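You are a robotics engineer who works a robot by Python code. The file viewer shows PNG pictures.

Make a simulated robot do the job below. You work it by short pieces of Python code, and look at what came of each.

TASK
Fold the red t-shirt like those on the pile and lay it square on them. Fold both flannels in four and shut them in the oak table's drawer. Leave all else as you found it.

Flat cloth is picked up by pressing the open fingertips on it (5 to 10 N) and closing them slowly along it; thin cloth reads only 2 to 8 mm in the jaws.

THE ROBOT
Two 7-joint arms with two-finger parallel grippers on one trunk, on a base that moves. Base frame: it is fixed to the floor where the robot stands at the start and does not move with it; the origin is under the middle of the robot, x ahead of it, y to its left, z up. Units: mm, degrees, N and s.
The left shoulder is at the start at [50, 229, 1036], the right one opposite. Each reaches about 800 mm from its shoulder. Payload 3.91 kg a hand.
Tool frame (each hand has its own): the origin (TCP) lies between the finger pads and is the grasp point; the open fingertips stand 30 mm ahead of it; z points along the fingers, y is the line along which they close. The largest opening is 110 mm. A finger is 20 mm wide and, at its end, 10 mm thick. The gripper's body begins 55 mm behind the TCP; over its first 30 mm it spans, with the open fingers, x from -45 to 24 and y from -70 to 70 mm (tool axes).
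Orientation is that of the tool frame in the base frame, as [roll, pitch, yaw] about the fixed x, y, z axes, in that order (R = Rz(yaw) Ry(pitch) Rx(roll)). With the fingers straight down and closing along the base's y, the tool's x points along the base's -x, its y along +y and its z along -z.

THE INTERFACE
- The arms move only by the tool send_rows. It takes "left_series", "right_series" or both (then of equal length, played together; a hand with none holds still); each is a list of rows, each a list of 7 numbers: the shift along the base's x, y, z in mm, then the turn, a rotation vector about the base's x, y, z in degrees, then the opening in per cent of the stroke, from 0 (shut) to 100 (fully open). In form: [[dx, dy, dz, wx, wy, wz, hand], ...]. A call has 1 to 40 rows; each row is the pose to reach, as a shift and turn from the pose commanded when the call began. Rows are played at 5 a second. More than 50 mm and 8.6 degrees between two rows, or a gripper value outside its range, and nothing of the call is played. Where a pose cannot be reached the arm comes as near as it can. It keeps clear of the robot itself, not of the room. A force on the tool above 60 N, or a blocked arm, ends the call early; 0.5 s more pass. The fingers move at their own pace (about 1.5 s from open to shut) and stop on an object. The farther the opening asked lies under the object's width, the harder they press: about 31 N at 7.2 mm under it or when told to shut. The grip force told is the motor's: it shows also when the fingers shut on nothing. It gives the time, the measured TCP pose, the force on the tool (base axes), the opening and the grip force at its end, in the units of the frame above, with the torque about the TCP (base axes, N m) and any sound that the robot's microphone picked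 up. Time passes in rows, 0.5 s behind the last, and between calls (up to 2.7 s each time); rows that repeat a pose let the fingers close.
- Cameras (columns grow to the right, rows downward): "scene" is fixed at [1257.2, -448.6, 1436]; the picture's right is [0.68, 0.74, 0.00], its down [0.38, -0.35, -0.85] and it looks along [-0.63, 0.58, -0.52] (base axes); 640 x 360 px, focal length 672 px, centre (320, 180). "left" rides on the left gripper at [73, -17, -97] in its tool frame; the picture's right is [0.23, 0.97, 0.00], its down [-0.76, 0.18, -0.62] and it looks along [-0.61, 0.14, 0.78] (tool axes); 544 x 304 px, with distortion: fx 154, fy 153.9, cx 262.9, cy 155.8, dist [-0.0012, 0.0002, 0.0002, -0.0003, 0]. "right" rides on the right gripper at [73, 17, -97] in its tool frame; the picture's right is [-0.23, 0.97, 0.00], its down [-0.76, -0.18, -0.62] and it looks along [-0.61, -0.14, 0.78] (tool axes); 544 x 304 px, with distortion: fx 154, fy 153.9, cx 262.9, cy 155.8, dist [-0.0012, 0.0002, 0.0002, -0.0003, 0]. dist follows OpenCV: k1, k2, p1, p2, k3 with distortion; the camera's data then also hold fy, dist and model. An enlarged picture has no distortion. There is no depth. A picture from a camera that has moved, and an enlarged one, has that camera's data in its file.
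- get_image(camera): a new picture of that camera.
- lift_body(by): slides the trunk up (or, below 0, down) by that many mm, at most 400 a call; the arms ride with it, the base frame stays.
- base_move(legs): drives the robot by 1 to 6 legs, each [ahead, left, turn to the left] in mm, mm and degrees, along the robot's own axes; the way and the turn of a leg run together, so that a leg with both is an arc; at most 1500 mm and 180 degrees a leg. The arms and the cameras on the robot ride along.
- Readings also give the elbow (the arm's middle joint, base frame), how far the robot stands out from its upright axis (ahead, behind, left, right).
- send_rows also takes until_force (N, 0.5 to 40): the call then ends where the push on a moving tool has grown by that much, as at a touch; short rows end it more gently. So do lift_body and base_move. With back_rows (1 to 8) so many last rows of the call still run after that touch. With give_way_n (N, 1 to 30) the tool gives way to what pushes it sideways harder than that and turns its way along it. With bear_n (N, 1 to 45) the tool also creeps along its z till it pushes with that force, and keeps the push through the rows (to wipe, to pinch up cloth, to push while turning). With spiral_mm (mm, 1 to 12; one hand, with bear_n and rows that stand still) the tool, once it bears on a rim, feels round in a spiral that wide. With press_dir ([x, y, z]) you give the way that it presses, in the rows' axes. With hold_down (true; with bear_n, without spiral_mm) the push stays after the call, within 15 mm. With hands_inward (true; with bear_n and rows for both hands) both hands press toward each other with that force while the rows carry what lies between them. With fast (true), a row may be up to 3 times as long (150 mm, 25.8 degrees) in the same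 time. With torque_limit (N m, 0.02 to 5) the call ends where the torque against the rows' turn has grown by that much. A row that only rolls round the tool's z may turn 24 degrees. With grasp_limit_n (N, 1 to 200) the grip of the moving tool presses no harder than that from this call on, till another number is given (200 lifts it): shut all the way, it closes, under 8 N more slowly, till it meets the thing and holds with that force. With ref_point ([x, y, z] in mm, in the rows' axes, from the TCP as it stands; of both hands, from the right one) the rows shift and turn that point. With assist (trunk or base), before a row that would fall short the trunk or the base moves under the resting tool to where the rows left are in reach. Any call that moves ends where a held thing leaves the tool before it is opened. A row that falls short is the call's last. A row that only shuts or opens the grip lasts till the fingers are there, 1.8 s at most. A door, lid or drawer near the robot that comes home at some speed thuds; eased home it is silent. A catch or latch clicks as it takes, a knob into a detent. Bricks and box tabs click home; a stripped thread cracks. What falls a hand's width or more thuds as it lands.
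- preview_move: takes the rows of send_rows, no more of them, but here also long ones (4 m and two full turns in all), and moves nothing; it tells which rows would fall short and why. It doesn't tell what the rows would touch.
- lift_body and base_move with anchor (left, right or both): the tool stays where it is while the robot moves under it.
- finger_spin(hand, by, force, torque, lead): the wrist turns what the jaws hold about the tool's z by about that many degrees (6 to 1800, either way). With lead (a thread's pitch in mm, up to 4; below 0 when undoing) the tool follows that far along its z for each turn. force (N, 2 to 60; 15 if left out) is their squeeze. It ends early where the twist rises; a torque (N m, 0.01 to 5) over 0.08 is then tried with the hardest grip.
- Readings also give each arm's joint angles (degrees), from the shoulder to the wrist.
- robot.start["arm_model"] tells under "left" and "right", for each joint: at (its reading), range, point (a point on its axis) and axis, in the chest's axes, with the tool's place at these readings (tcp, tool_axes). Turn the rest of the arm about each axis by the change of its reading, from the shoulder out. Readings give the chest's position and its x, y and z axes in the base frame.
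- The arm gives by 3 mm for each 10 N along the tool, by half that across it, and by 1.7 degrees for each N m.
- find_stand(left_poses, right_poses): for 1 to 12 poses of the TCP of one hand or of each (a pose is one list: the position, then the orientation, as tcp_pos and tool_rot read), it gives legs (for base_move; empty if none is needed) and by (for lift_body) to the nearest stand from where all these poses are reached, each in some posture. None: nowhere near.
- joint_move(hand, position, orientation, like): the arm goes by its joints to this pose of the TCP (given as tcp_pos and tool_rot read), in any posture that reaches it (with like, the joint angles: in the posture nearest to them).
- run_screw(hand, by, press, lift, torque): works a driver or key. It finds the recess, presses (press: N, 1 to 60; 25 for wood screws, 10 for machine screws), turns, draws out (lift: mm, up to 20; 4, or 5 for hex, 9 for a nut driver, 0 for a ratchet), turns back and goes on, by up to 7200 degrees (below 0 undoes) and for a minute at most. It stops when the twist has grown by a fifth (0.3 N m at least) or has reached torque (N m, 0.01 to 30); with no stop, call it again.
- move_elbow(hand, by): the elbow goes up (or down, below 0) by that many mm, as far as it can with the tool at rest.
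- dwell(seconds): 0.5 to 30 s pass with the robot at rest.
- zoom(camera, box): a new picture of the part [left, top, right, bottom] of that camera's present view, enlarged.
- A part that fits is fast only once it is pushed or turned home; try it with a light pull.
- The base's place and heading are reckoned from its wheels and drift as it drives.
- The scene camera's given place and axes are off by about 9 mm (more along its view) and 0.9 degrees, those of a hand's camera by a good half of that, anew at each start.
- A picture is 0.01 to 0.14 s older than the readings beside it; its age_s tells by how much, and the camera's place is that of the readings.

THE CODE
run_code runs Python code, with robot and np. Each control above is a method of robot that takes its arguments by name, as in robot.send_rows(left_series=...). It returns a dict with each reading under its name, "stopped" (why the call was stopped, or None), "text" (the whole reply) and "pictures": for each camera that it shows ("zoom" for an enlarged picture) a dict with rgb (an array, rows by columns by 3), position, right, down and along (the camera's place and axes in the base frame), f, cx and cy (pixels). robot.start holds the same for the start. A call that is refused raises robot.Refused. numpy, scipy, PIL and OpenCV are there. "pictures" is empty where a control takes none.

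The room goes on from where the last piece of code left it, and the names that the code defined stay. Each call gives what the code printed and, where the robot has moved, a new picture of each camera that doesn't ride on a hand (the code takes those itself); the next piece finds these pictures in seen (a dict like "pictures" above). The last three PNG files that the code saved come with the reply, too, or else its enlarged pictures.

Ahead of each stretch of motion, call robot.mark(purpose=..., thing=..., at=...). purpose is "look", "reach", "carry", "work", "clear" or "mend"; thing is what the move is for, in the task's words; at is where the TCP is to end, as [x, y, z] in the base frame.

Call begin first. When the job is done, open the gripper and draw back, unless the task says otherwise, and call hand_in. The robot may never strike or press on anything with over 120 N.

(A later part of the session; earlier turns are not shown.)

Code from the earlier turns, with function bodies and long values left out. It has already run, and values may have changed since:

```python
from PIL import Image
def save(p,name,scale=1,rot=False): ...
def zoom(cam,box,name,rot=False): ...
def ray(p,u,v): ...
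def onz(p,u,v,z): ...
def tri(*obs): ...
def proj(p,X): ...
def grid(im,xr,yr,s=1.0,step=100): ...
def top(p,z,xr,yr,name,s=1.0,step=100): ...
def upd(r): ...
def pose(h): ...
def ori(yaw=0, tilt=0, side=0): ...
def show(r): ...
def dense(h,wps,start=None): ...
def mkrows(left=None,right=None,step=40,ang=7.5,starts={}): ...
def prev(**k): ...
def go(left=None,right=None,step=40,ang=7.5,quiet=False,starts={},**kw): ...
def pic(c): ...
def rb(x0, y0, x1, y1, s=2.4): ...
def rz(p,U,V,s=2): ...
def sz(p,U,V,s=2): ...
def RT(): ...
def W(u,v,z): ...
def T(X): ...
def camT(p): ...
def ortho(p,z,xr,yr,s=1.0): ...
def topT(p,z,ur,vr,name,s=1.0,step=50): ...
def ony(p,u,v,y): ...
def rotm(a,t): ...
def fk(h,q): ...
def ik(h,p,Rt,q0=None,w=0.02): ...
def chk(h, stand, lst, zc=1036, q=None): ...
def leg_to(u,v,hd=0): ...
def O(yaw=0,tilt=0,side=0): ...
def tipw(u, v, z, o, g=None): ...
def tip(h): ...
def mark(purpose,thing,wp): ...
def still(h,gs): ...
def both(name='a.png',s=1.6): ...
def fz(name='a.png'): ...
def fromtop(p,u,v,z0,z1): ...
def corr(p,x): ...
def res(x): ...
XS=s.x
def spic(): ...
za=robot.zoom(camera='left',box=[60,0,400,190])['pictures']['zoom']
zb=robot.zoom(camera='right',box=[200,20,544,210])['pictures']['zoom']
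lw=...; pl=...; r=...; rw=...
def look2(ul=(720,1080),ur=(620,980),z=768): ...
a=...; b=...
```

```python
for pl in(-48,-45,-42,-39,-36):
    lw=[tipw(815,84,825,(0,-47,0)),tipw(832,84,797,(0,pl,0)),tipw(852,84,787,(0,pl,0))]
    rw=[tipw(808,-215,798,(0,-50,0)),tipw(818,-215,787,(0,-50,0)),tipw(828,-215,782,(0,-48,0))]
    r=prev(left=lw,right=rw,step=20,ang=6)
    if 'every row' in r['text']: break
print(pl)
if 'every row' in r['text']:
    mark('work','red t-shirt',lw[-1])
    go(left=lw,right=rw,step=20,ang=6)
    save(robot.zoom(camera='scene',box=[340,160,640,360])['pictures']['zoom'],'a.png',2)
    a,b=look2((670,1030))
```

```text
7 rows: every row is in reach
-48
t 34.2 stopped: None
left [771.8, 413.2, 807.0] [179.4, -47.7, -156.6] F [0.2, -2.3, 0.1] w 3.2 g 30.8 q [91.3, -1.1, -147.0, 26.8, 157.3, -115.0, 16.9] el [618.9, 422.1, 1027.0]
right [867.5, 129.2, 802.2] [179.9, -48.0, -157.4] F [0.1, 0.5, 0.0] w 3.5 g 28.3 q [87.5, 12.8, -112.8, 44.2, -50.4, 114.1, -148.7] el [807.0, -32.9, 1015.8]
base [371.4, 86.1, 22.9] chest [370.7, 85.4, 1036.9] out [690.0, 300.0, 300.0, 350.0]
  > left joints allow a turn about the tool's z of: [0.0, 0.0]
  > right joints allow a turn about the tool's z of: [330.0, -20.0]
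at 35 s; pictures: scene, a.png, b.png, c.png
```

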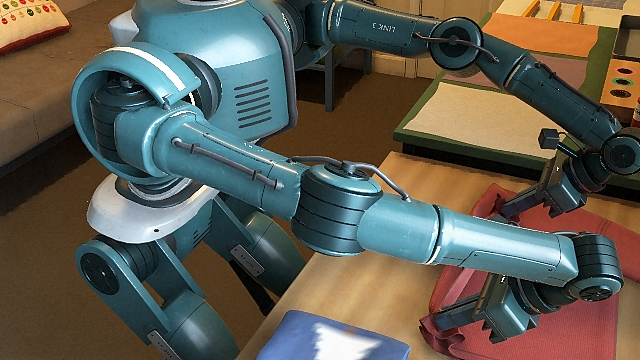

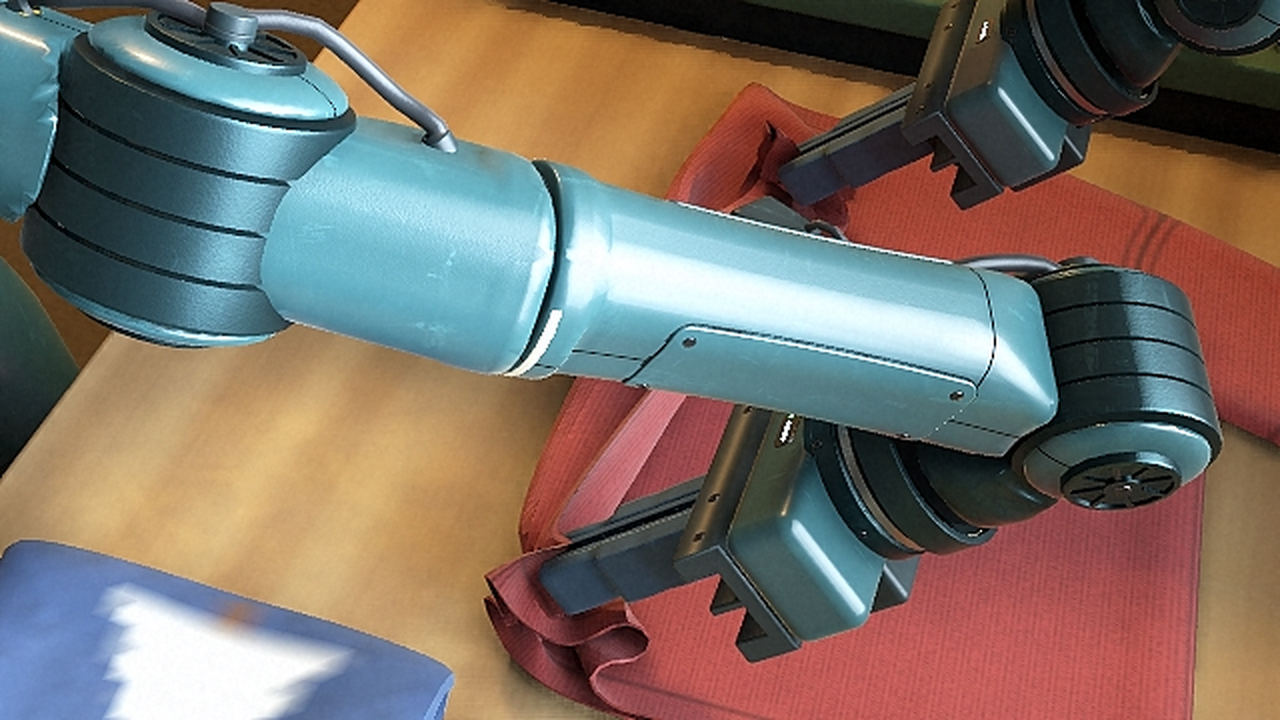

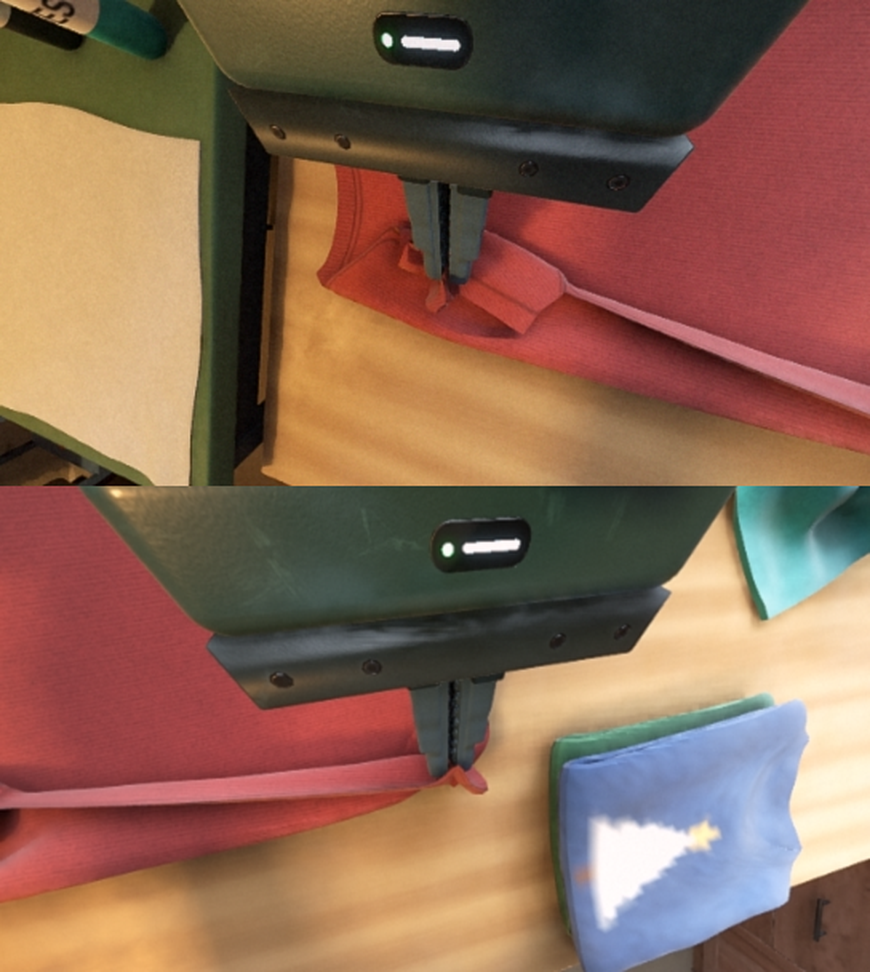

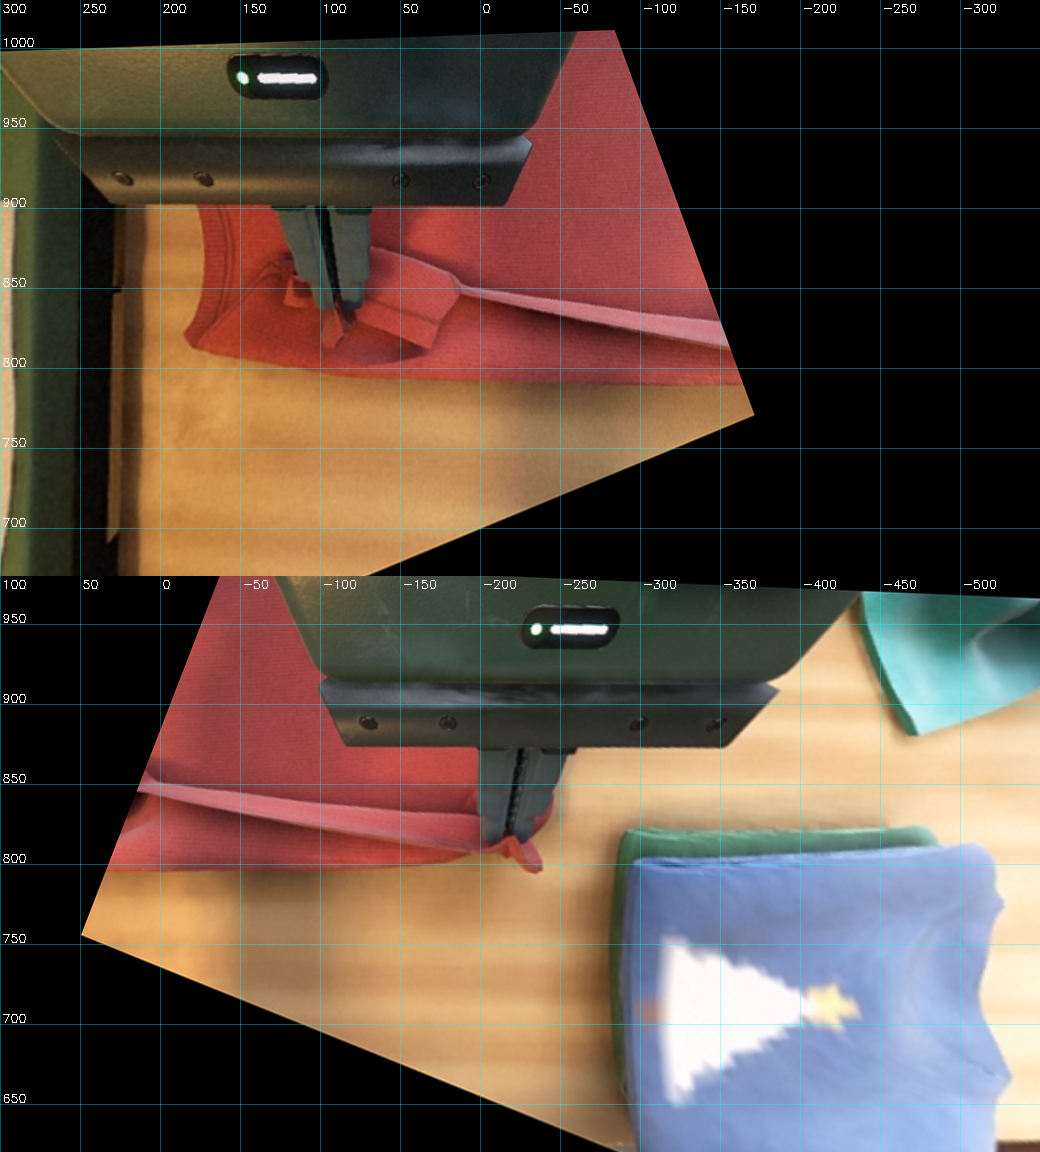

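```python
mark('clear','red t-shirt',tipw(900,84,880,(0,0,0)))
r=upd(robot.send_rows(left_series=still('left',[20,40,40]),right_series=still('right',[20,40,40])))
lw=[tipw(868,84,815,(0,-38,0),40),tipw(930,84,890,(0,0,0),36)]
rw=[tipw(845,-215,810,(0,-38,0),40),tipw(910,-212,890,(0,0,0),36)]
r=prev(left=lw,right=rw)
go(left=lw,right=rw)
save(robot.zoom(camera='scene',box=[340,160,640,360])['pictures']['zoom'],'a.png',2)
a,b=look2((750,1110),(750,1110))
```

```text
8 rows: every row is in reach
t 43.9 stopped: None
left [828.3, 436.9, 920.1] [-179.9, -0.1, -157.6] F [-0.2, 0.1, -0.3] w 41.2 g 0.0 q [115.8, 20.7, -121.6, 70.5, 120.6, -79.2, 39.5] el [540.2, 507.9, 1156.0]
right [920.8, 156.5, 919.9] [-179.9, 0.1, -157.3] F [-0.3, 0.2, -0.1] w 41.5 g 0.1 q [110.9, 27.8, -109.6, 79.2, -70.2, 84.5, -132.3] el [802.1, -119.1, 1131.8]
base [371.4, 86.1, 22.9] chest [370.7, 85.4, 1036.9] out [610.0, 300.0, 400.0, 430.0]
  > left joints allow a turn about the tool's z of: [210.0, -140.0]
  > right joints allow a turn about the tool's z of: [320.0, -40.0]
at 44 s; pictures: scene, a.png, b.png, c.png
```

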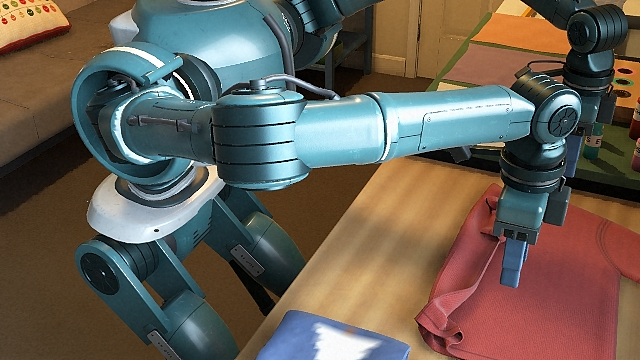

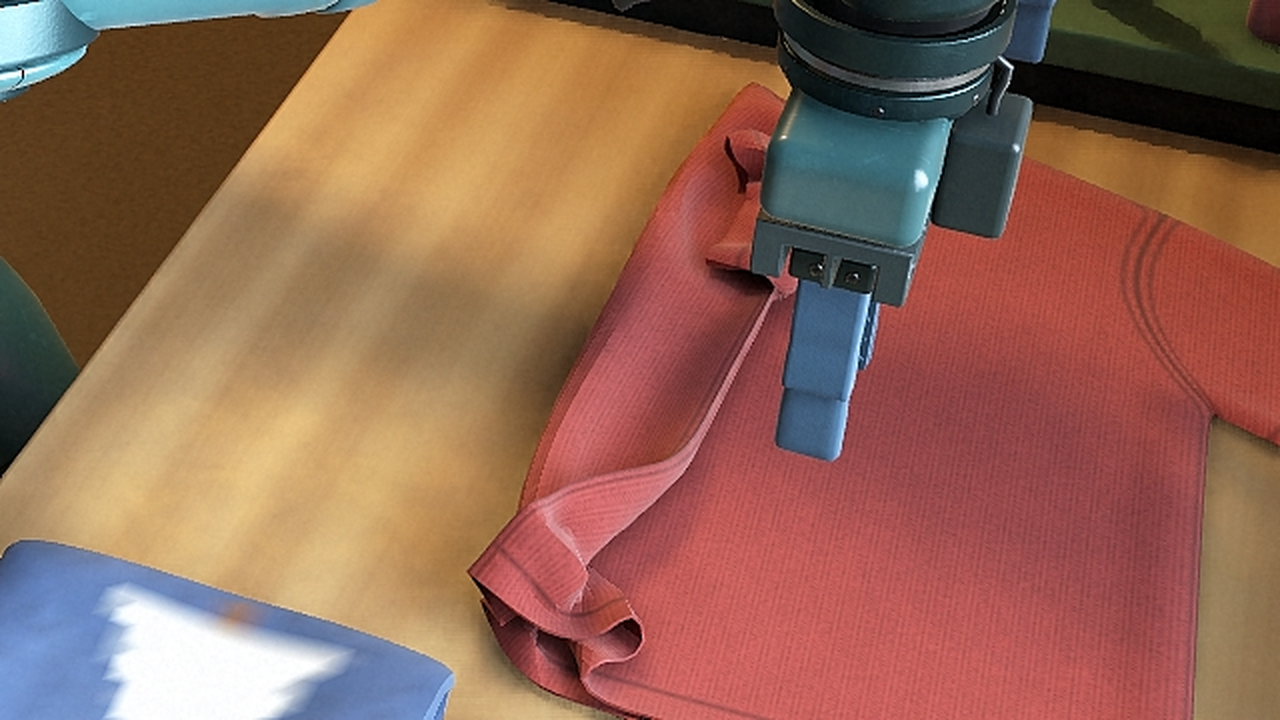

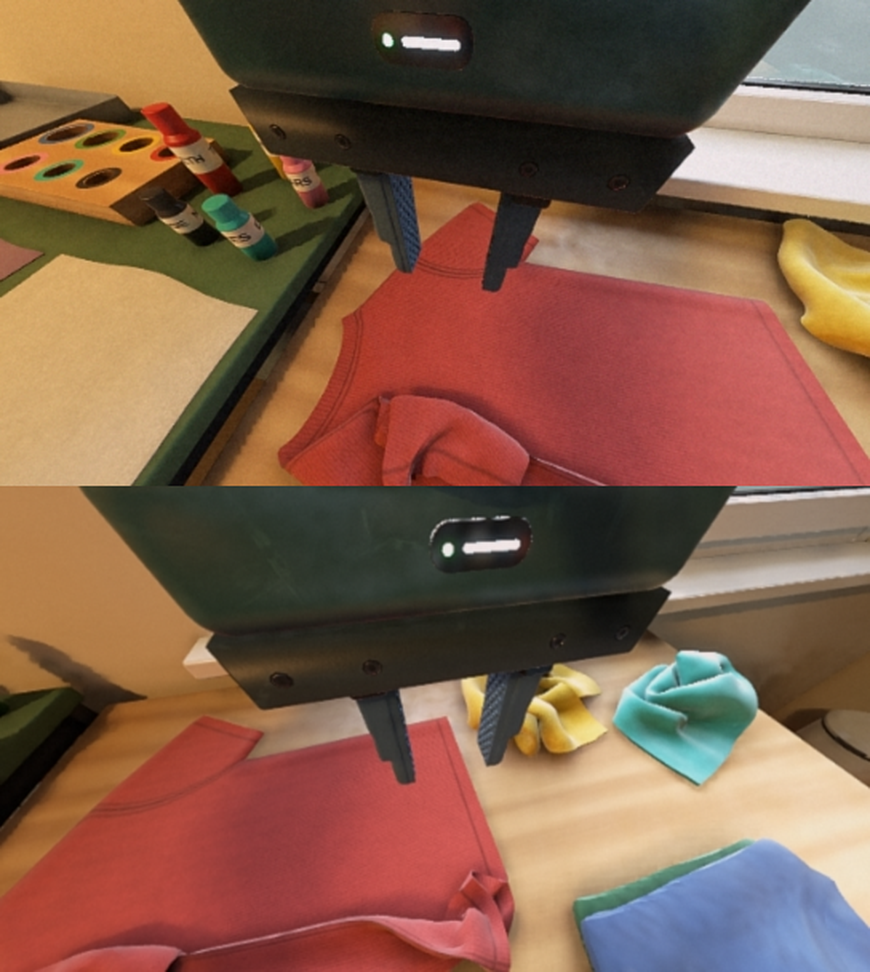

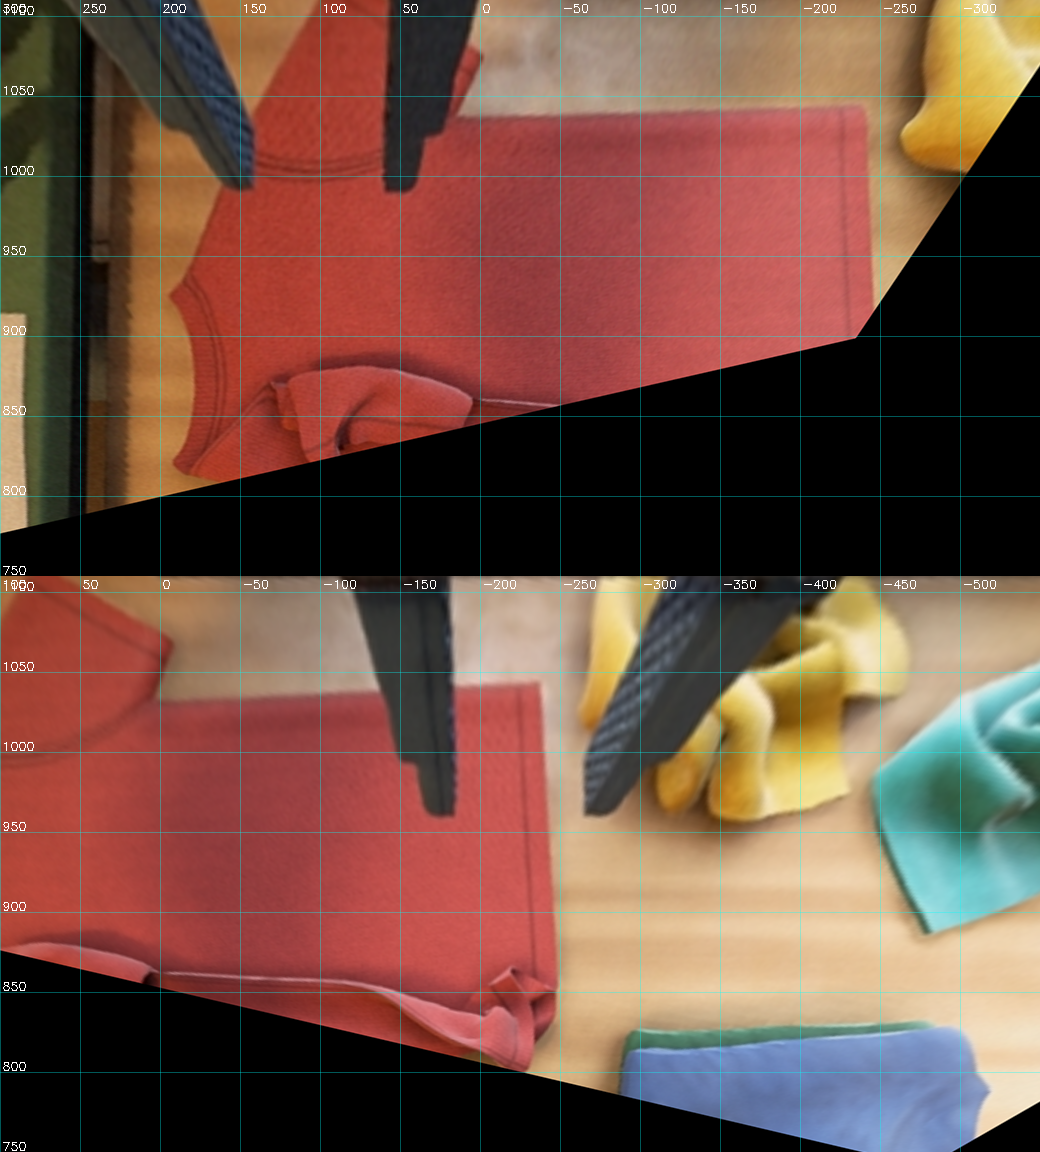

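```python
lw=[tipw(778,60,825,(-90,0,42),32)];rw=[tipw(765,-212,820,(-90,0,42),32)]
r=prev(left=lw,right=rw)
if 'every row' in r['text']:
    mark('mend','red t-shirt',lw[-1])
    go(left=lw,right=rw)
    zs=corr(robot.zoom(camera='scene',box=[360,170,600,360])['pictures']['zoom'],XS);save(zs,'a.png',2)
    a,b=both('b.png',2)
```

```text
13 rows: right hand would fall short: row 13 (row 13: joint 4 at its end (1 is at the shoulder); short by 14.0 mm and 7.0 degrees; the last pose is in reach with the trunk moved by 50.0 mm; with assist the robot looks for a place from which the rows are in reach)
at 44 s; pictures: scene
```

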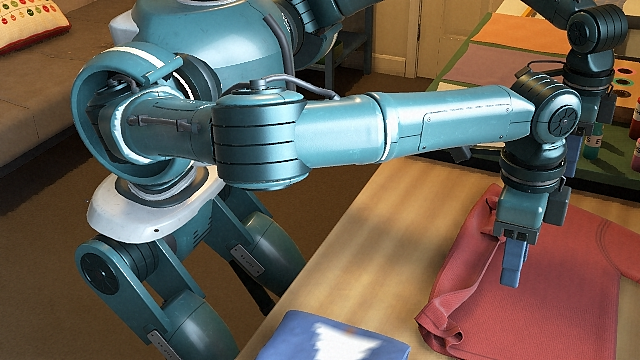

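```python
lw=[tipw(782,60,825,(-90,0,38),32)];rw=[tipw(778,-212,815,(-90,0,35),32)]
r=prev(left=lw,right=rw)
if 'every row' in r['text']:
    mark('mend','red t-shirt',lw[-1])
    go(left=lw,right=rw)
    zs=corr(robot.zoom(camera='scene',box=[360,170,600,360])['pictures']['zoom'],XS);save(zs,'a.png',2)
    a,b=both('b.png',2)
```

```text
13 rows: every row is in reach
t 47.2 stopped: None
left [681.2, 350.1, 848.6] [142.0, 0.1, 112.8] F [0.1, 0.6, 0.1] w 35.1 g 0.0 q [120.0, 30.8, -128.4, 139.4, 51.1, -69.6, 28.2] el [494.1, 545.2, 1161.8]
right [784.1, 98.2, 839.8] [144.6, -0.3, 112.6] F [-0.6, -0.8, -0.8] w 35.4 g 0.0 q [108.4, 44.0, -119.2, 140.8, -130.6, 75.9, 15.8] el [794.0, -203.8, 1100.1]
base [371.4, 86.1, 22.9] chest [370.7, 85.6, 1035.5] out [430.0, 300.0, 440.0, 500.0]
  > left joints allow a turn about the tool's z of: [220.0, -200.0]
  > right joints allow a turn about the tool's z of: [200.0, -210.0]
at 47 s; pictures: scene, a.png, b.png
```

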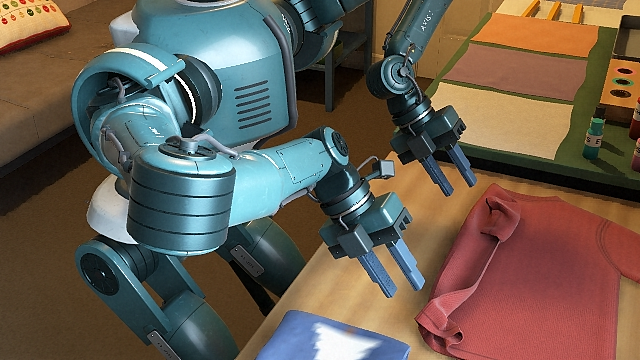

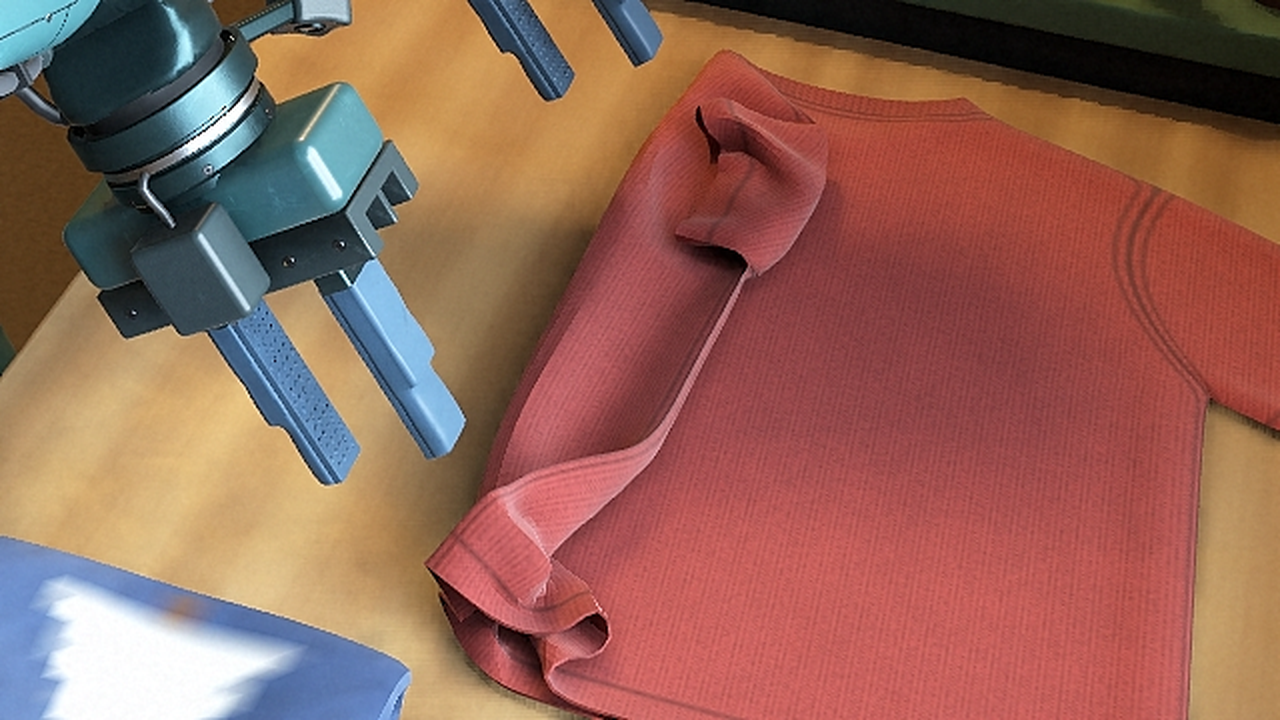

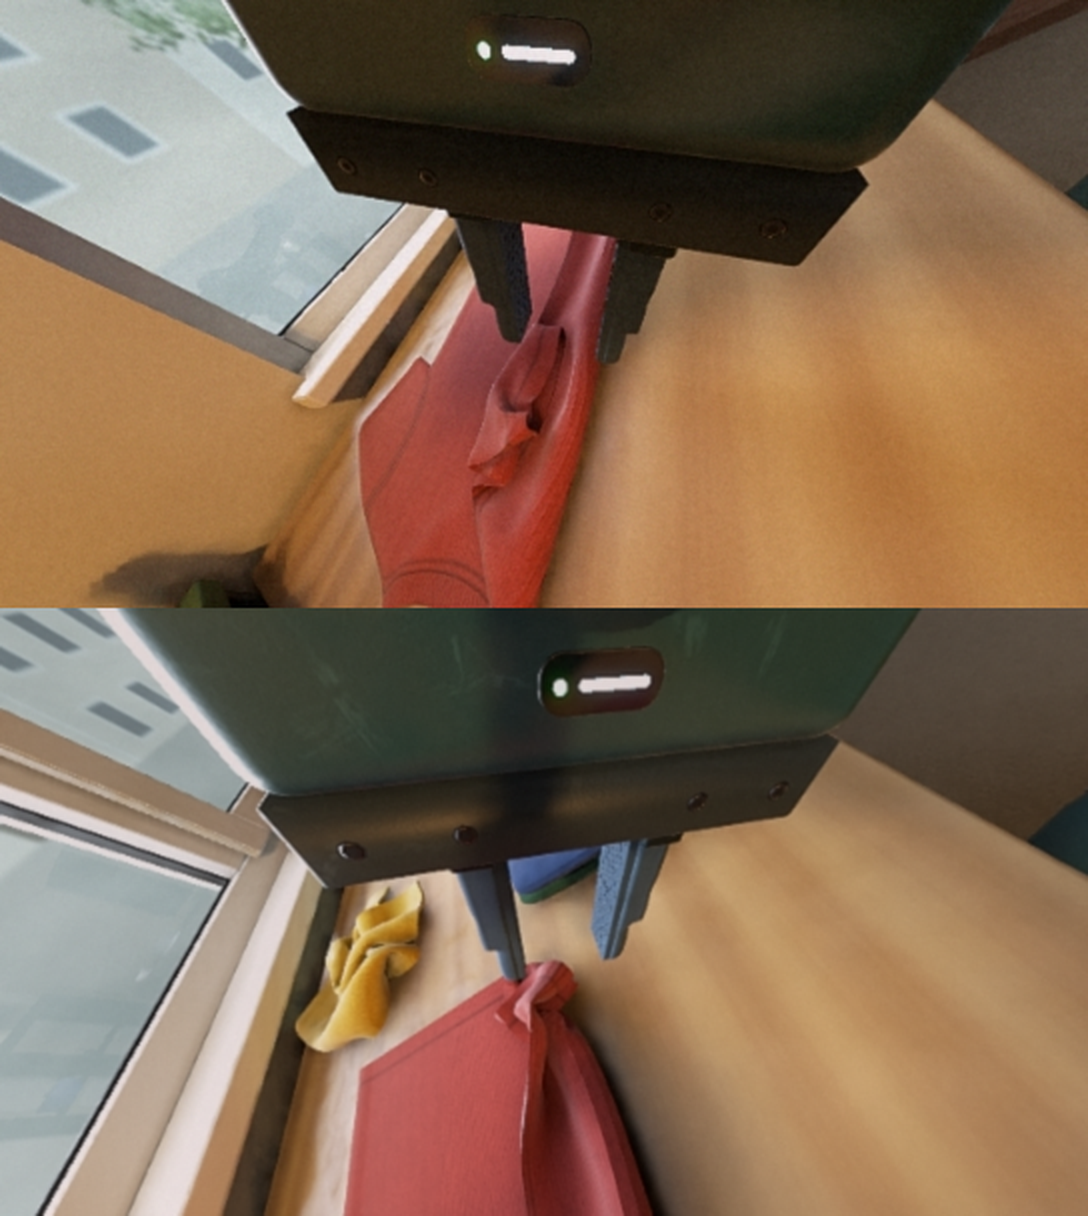

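```python
def zh(cam,U0,V0,U1,V1,name,s=2,sc=2):
    # box given in the rotated picture scaled by s
    p=robot.zoom(camera=cam,box=[544-U1/s,304-V1/s,544-U0/s,304-V0/s])['pictures']['zoom'];save(p,name,sc,True);return p
za=zh('left',360,290,730,500,'a.png')
zb=zh('right',400,290,700,460,'b.png')
def triT(*obs):
    X,e=tri(*obs);return T(X).round(0),e
zc=corr(robot.zoom(camera='scene',box=[395,270,525,360])['pictures']['zoom'],XS);save(zc,'c.png',2)
```

```text
at 47 s; pictures: a.png, b.png, c.png
```

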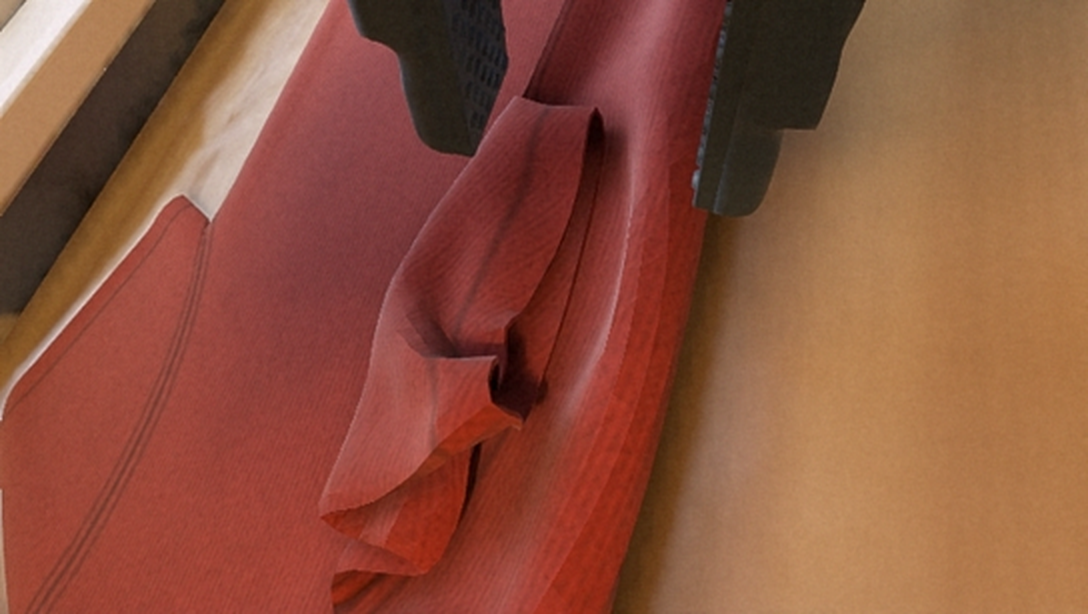

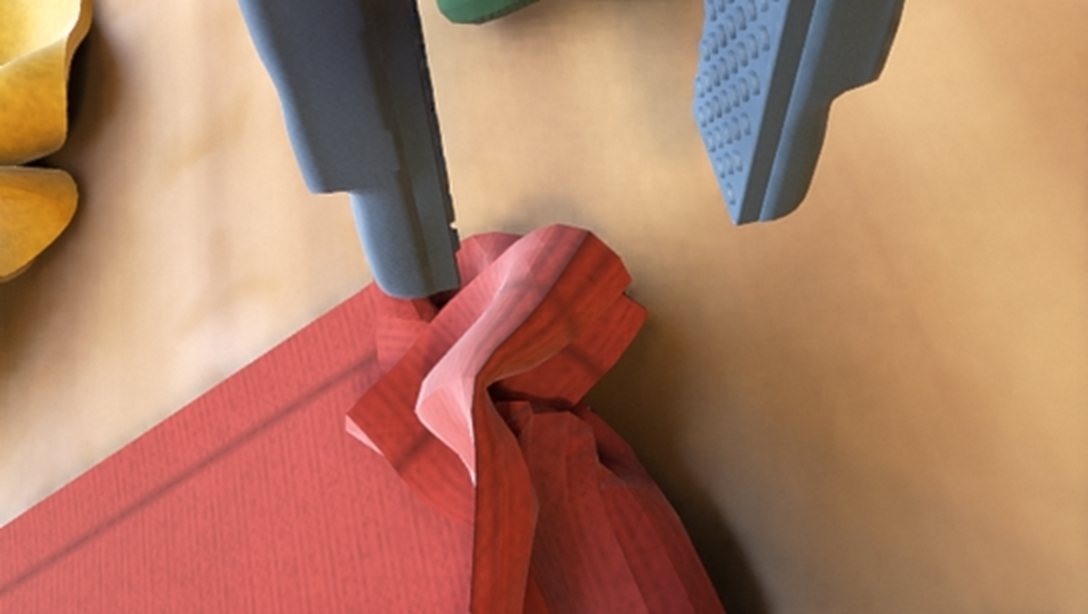

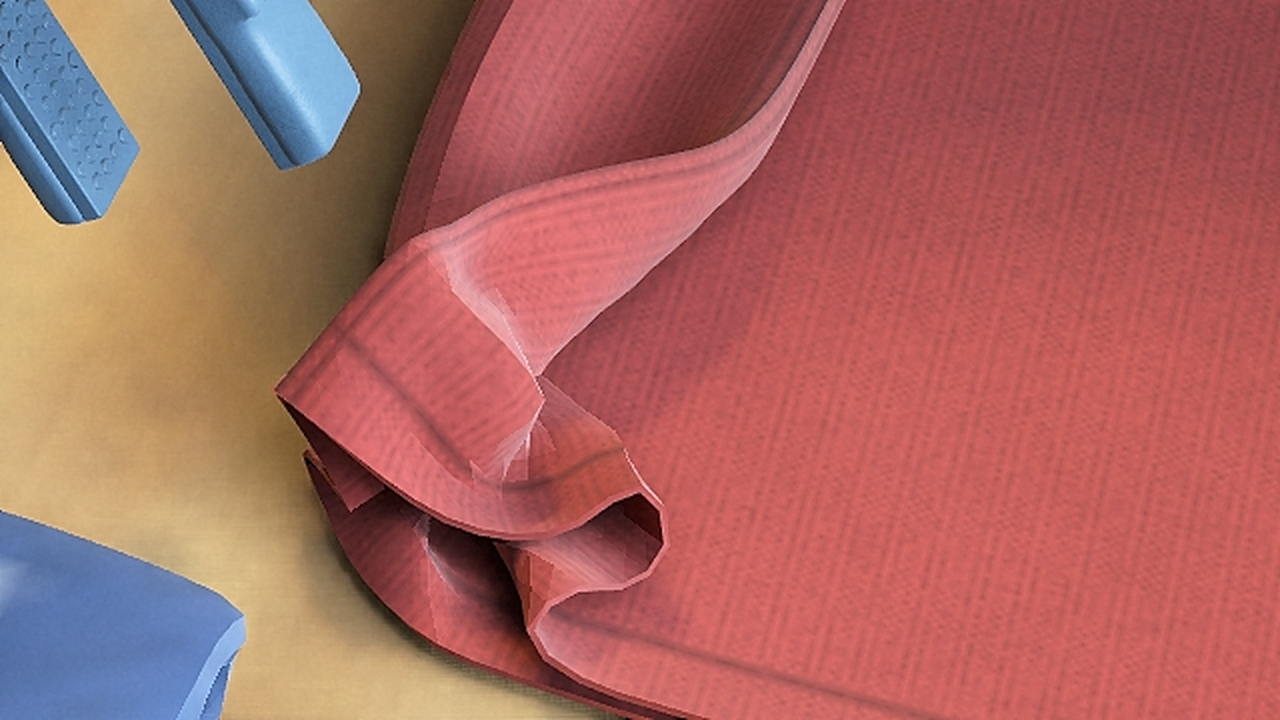

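```python
print('cuff low corner',triT(rz(za,598,110),sz(zs,675,235)))
print('armpit',triT(rz(za,518,98),sz(zs,752,275)))
print('sleeve tip',triT(rz(za,522,425),sz(zs,697,107)))
print('hem corner',triT(rz(zb,585,232),sz(zc,276,390)), triT(rz(zb,558,225),sz(zc,276,390)), triT(rz(zb,630,283),sz(zc,276,390)))
print('hem lower',triT(rz(zb,646,315),sz(zc,305,453)))
print('loop',triT(rz(zb,347,420),sz(zc,622,440)))
print('peak',triT(rz(zb,418,405),sz(zc,540,385)))
print('seam',triT(rz(zb,480,385),sz(zc,415,240)))
print('R fingertip',triT(rz(zb,740,224),sz(zc,138,150)),tip('right'))
```

```text
cuff low corner (array([832.,  12., 779.]), [0.1, 0.1])
armpit (array([867.,  -1., 778.]), [0.0, 0.0])
sleeve tip (array([820.,  94., 791.]), [1.7, 1.7])
hem corner (array([ 799., -224.,  783.]), [0.3, 0.3]) (array([ 801., -226.,  786.]), [1.4, 1.4]) (array([ 797., -215.,  776.]), [0.5, 0.5])
hem lower (array([ 803., -215.,  763.]), [0.3, 0.3])
loop (array([ 855., -213.,  784.]), [0.4, 0.4])
peak (array([ 839., -208.,  786.]), [1.4, 1.4])
seam (array([ 813., -199.,  801.]), [0.9, 0.9])
R fingertip (array([ 765., -200.,  806.]), [0.1, 0.1]) [ 778.6 -211.9  815.3]
at 47 s; pictures: none, as the robot has not moved
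```

```python
lw=[tipw(812,55,796,(-90,0,38),32),tipw(826,55,785,(-90,0,38),32),tipw(843,55,783,(-90,0,38),28)]
rw=[tipw(797,-211,795,(-90,0,35),32),tipw(808,-211,784,(-90,0,35),32),tipw(820,-211,781,(-90,0,35),28)]
mark('mend','red t-shirt',lw[-1])
go(left=lw,right=rw,step=20,quiet=True)
gs=[18,8,0,0]
r=upd(robot.send_rows(left_series=still('left',gs),right_series=still('right',gs)));show(r)
fz('b.png')
zs=corr(robot.zoom(camera='scene',box=[360,170,600,360])['pictures']['zoom'],XS);save(zs,'a.png',2)
```

```text
t 50.9 stopped: None
left [739.1, 369.5, 806.7] [141.9, -0.2, 112.6] F [0.0, 0.1, 0.2] w 3.8 g 30.9 q [107.4, 31.5, -125.7, 125.6, 45.1, -66.9, 19.2] el [511.9, 555.2, 1106.0]
right [822.5, 114.1, 804.9] [145.1, -0.1, 112.6] F [-0.9, -0.7, -0.9] w 2.9 g 28.2 q [103.5, 41.9, -121.4, 131.0, -134.7, 70.0, 12.5] el [800.9, -190.9, 1082.0]
base [371.4, 86.1, 22.9] chest [370.6, 85.6, 1036.0] out [480.0, 300.0, 440.0, 490.0]
  > left joints allow a turn about the tool's z of: [210.0, -240.0]
  > right joints allow a turn about the tool's z of: [210.0, -200.0]
at 51 s; pictures: scene, b.png, a.png
```

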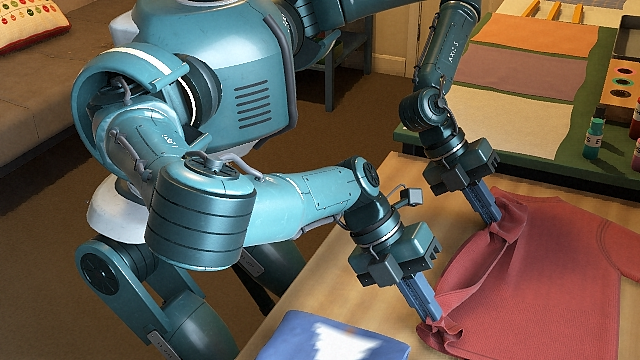

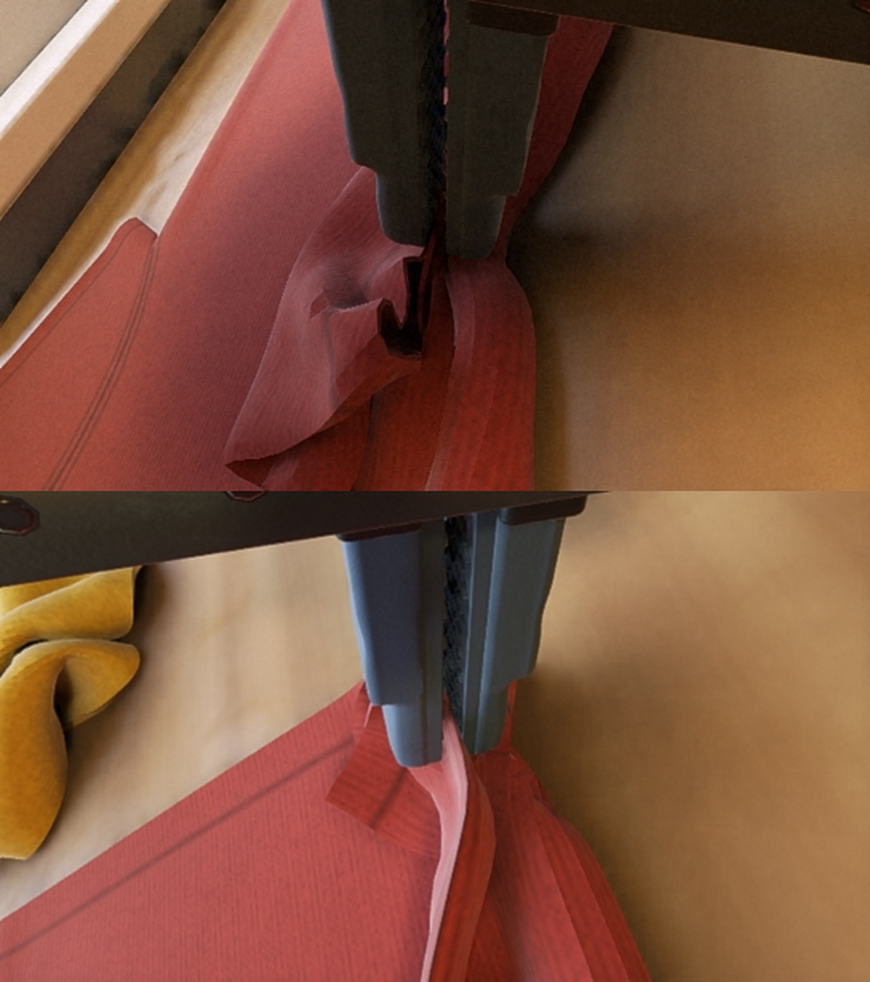

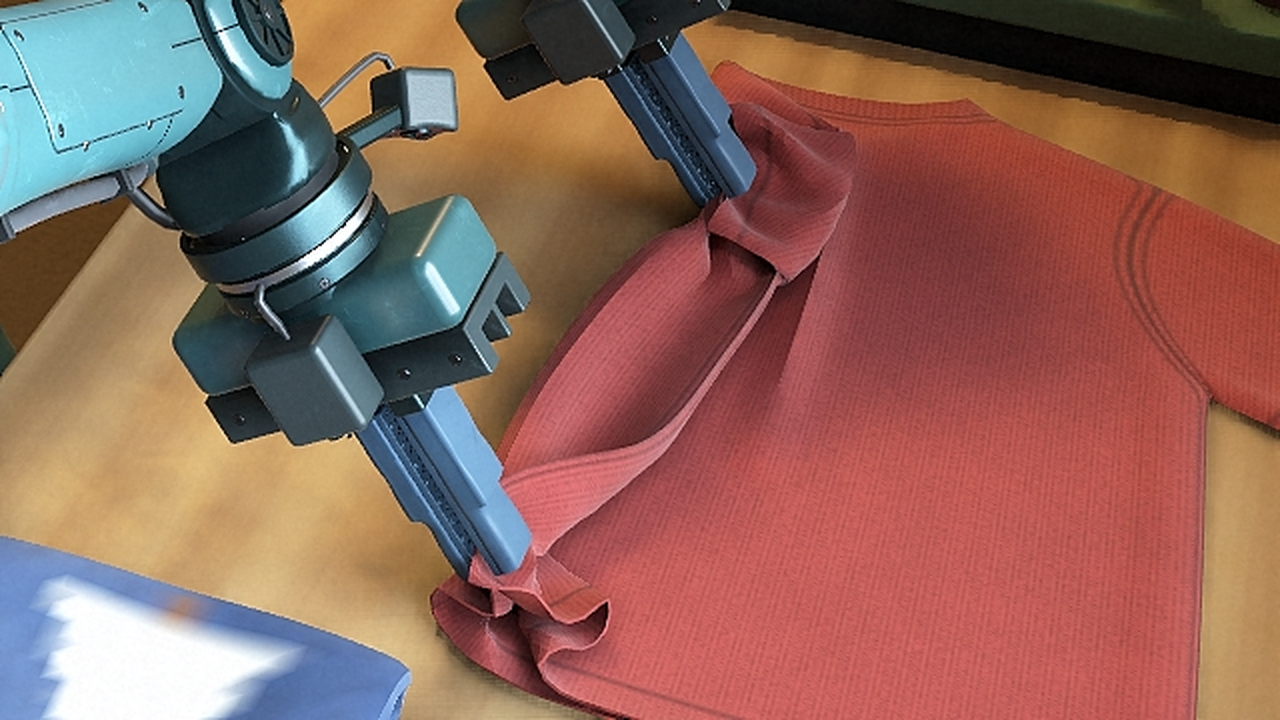

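```python
lw=[tipw(830,55,810,(-90,0,25)),tipw(815,55,845,(-90,0,5))]
rw=[tipw(812,-212,798,(-90,0,22)),tipw(803,-214,818,(-90,0,3))]
go(left=lw,right=rw,step=20,ang=6)
def sc(box=[340,150,640,360],name='a.png'):
    p=corr(robot.zoom(camera='scene',box=box)['pictures']['zoom'],XS);save(p,name,2);return p
zs=sc();a,b=both('b.png',2)
```

```text
t 52.8 stopped: None
left [728.2, 364.0, 875.5] [175.0, 0.1, 112.7] F [0.0, 0.2, -0.6] w 3.5 g 30.7 q [114.5, 32.7, -114.1, 108.4, 102.0, -72.5, -20.0] el [496.9, 553.0, 1140.0]
right [821.2, 112.7, 848.7] [177.3, -0.2, 112.8] F [-0.2, 0.5, 0.1] w 2.6 g 28.0 q [109.9, 39.8, -113.4, 112.1, -82.0, 73.8, -21.4] el [797.2, -181.9, 1112.9]
base [371.4, 86.1, 22.9] chest [370.6, 85.5, 1035.3] out [490.0, 300.0, 450.0, 480.0]
  > left joints allow a turn about the tool's z of: [150.0, -200.0]
  > right joints allow a turn about the tool's z of: [200.0, -150.0]
at 53 s; pictures: scene, a.png, b.png
```

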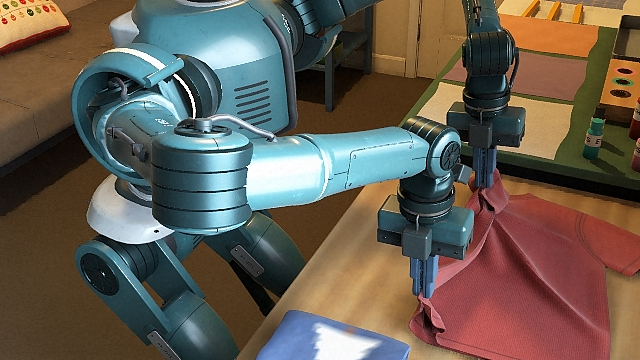

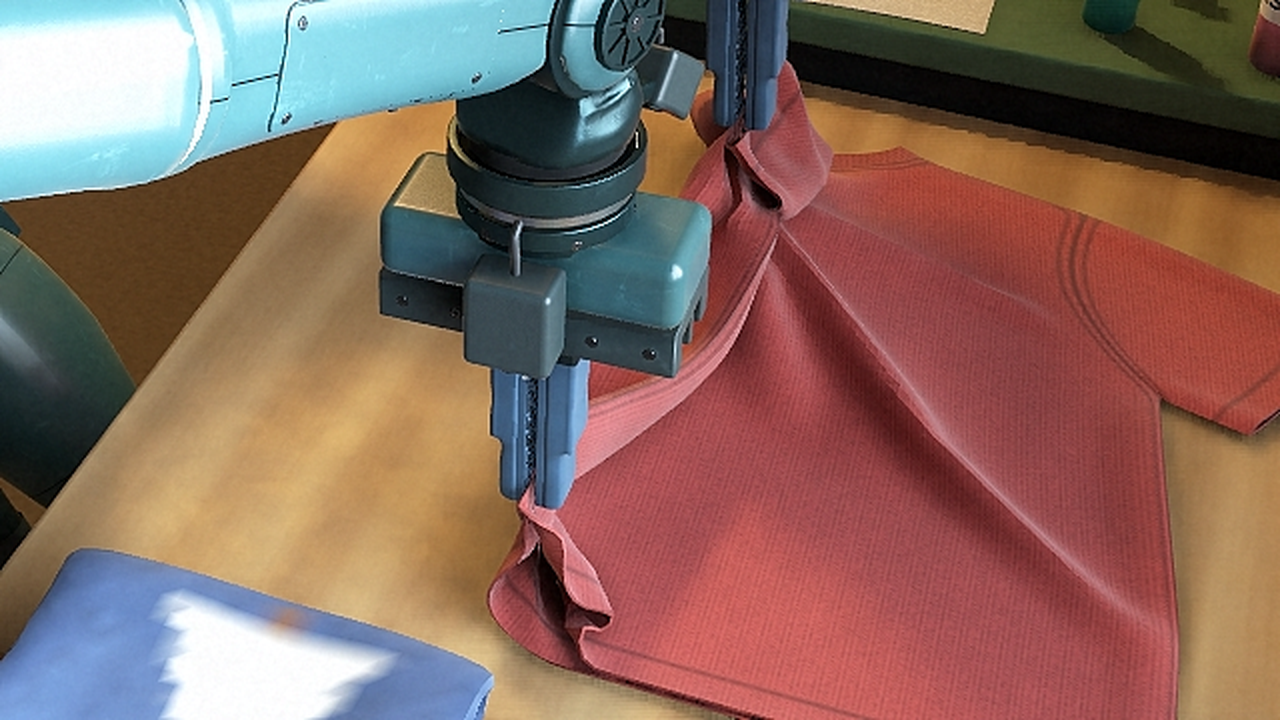

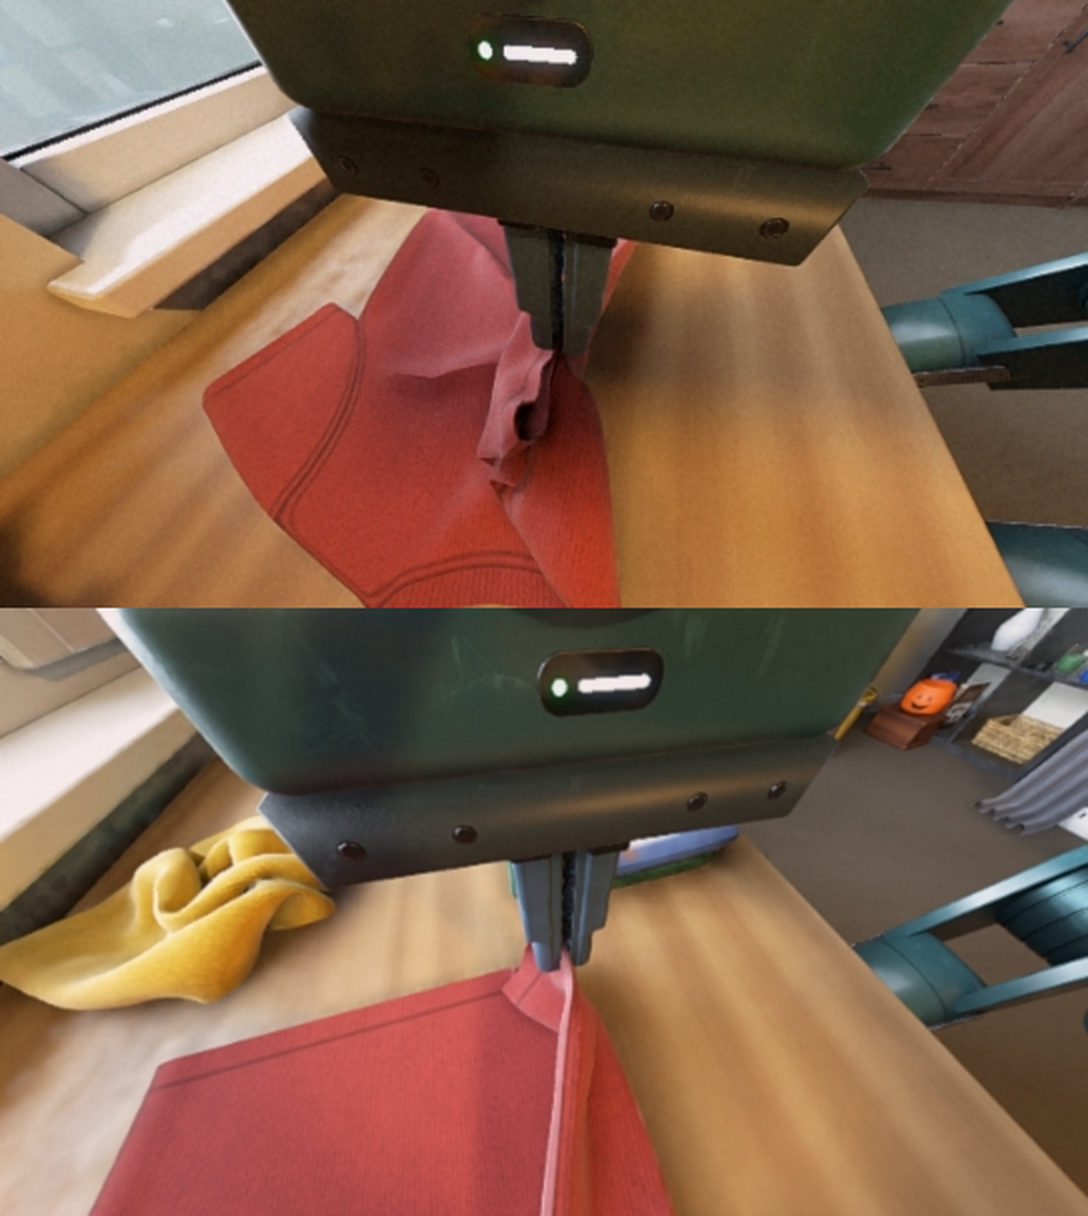

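```python
lw=[tipw(775,55,815,(-90,0,5)),tipw(735,55,790,(-90,0,5)),tipw(690,55,777,(-90,0,5))]
rw=[tipw(745,-214,800,(-90,0,3)),tipw(690,-214,785,(-90,0,3)),tipw(635,-214,775,(-90,0,0))]
r=prev(left=lw,right=rw,step=25)
if 'every row' in r['text']:
    mark('mend','red t-shirt',lw[-1])
    go(left=lw,right=rw,step=25)
    zs=sc([300,150,640,360]);a,b=both('b.png',2);topT(zs,764,(580,1100),(-400,300),'c.png',1.6)
```

```text
9 rows: every row is in reach
t 55.8 stopped: None
left [612.8, 315.8, 806.4] [175.2, -0.1, 112.7] F [0.6, 0.1, 1.5] w 3.5 g 31.2 q [111.8, 33.9, -121.4, 134.2, 85.2, -64.8, 7.1] el [495.9, 560.2, 1126.0]
right [669.6, 47.7, 804.4] [179.9, 0.0, 112.8] F [0.0, 0.2, -0.1] w 2.6 g 28.3 q [107.6, 44.5, -119.1, 143.8, -95.9, 70.2, 7.4] el [793.9, -206.0, 1097.9]
base [371.4, 86.1, 22.9] chest [370.7, 85.3, 1036.7] out [360.0, 300.0, 460.0, 500.0]
  > left joints allow a turn about the tool's z of: [180.0, -160.0]
  > right joints allow a turn about the tool's z of: [160.0, -180.0]
at 56 s; pictures: scene, a.png, b.png, c.png
```

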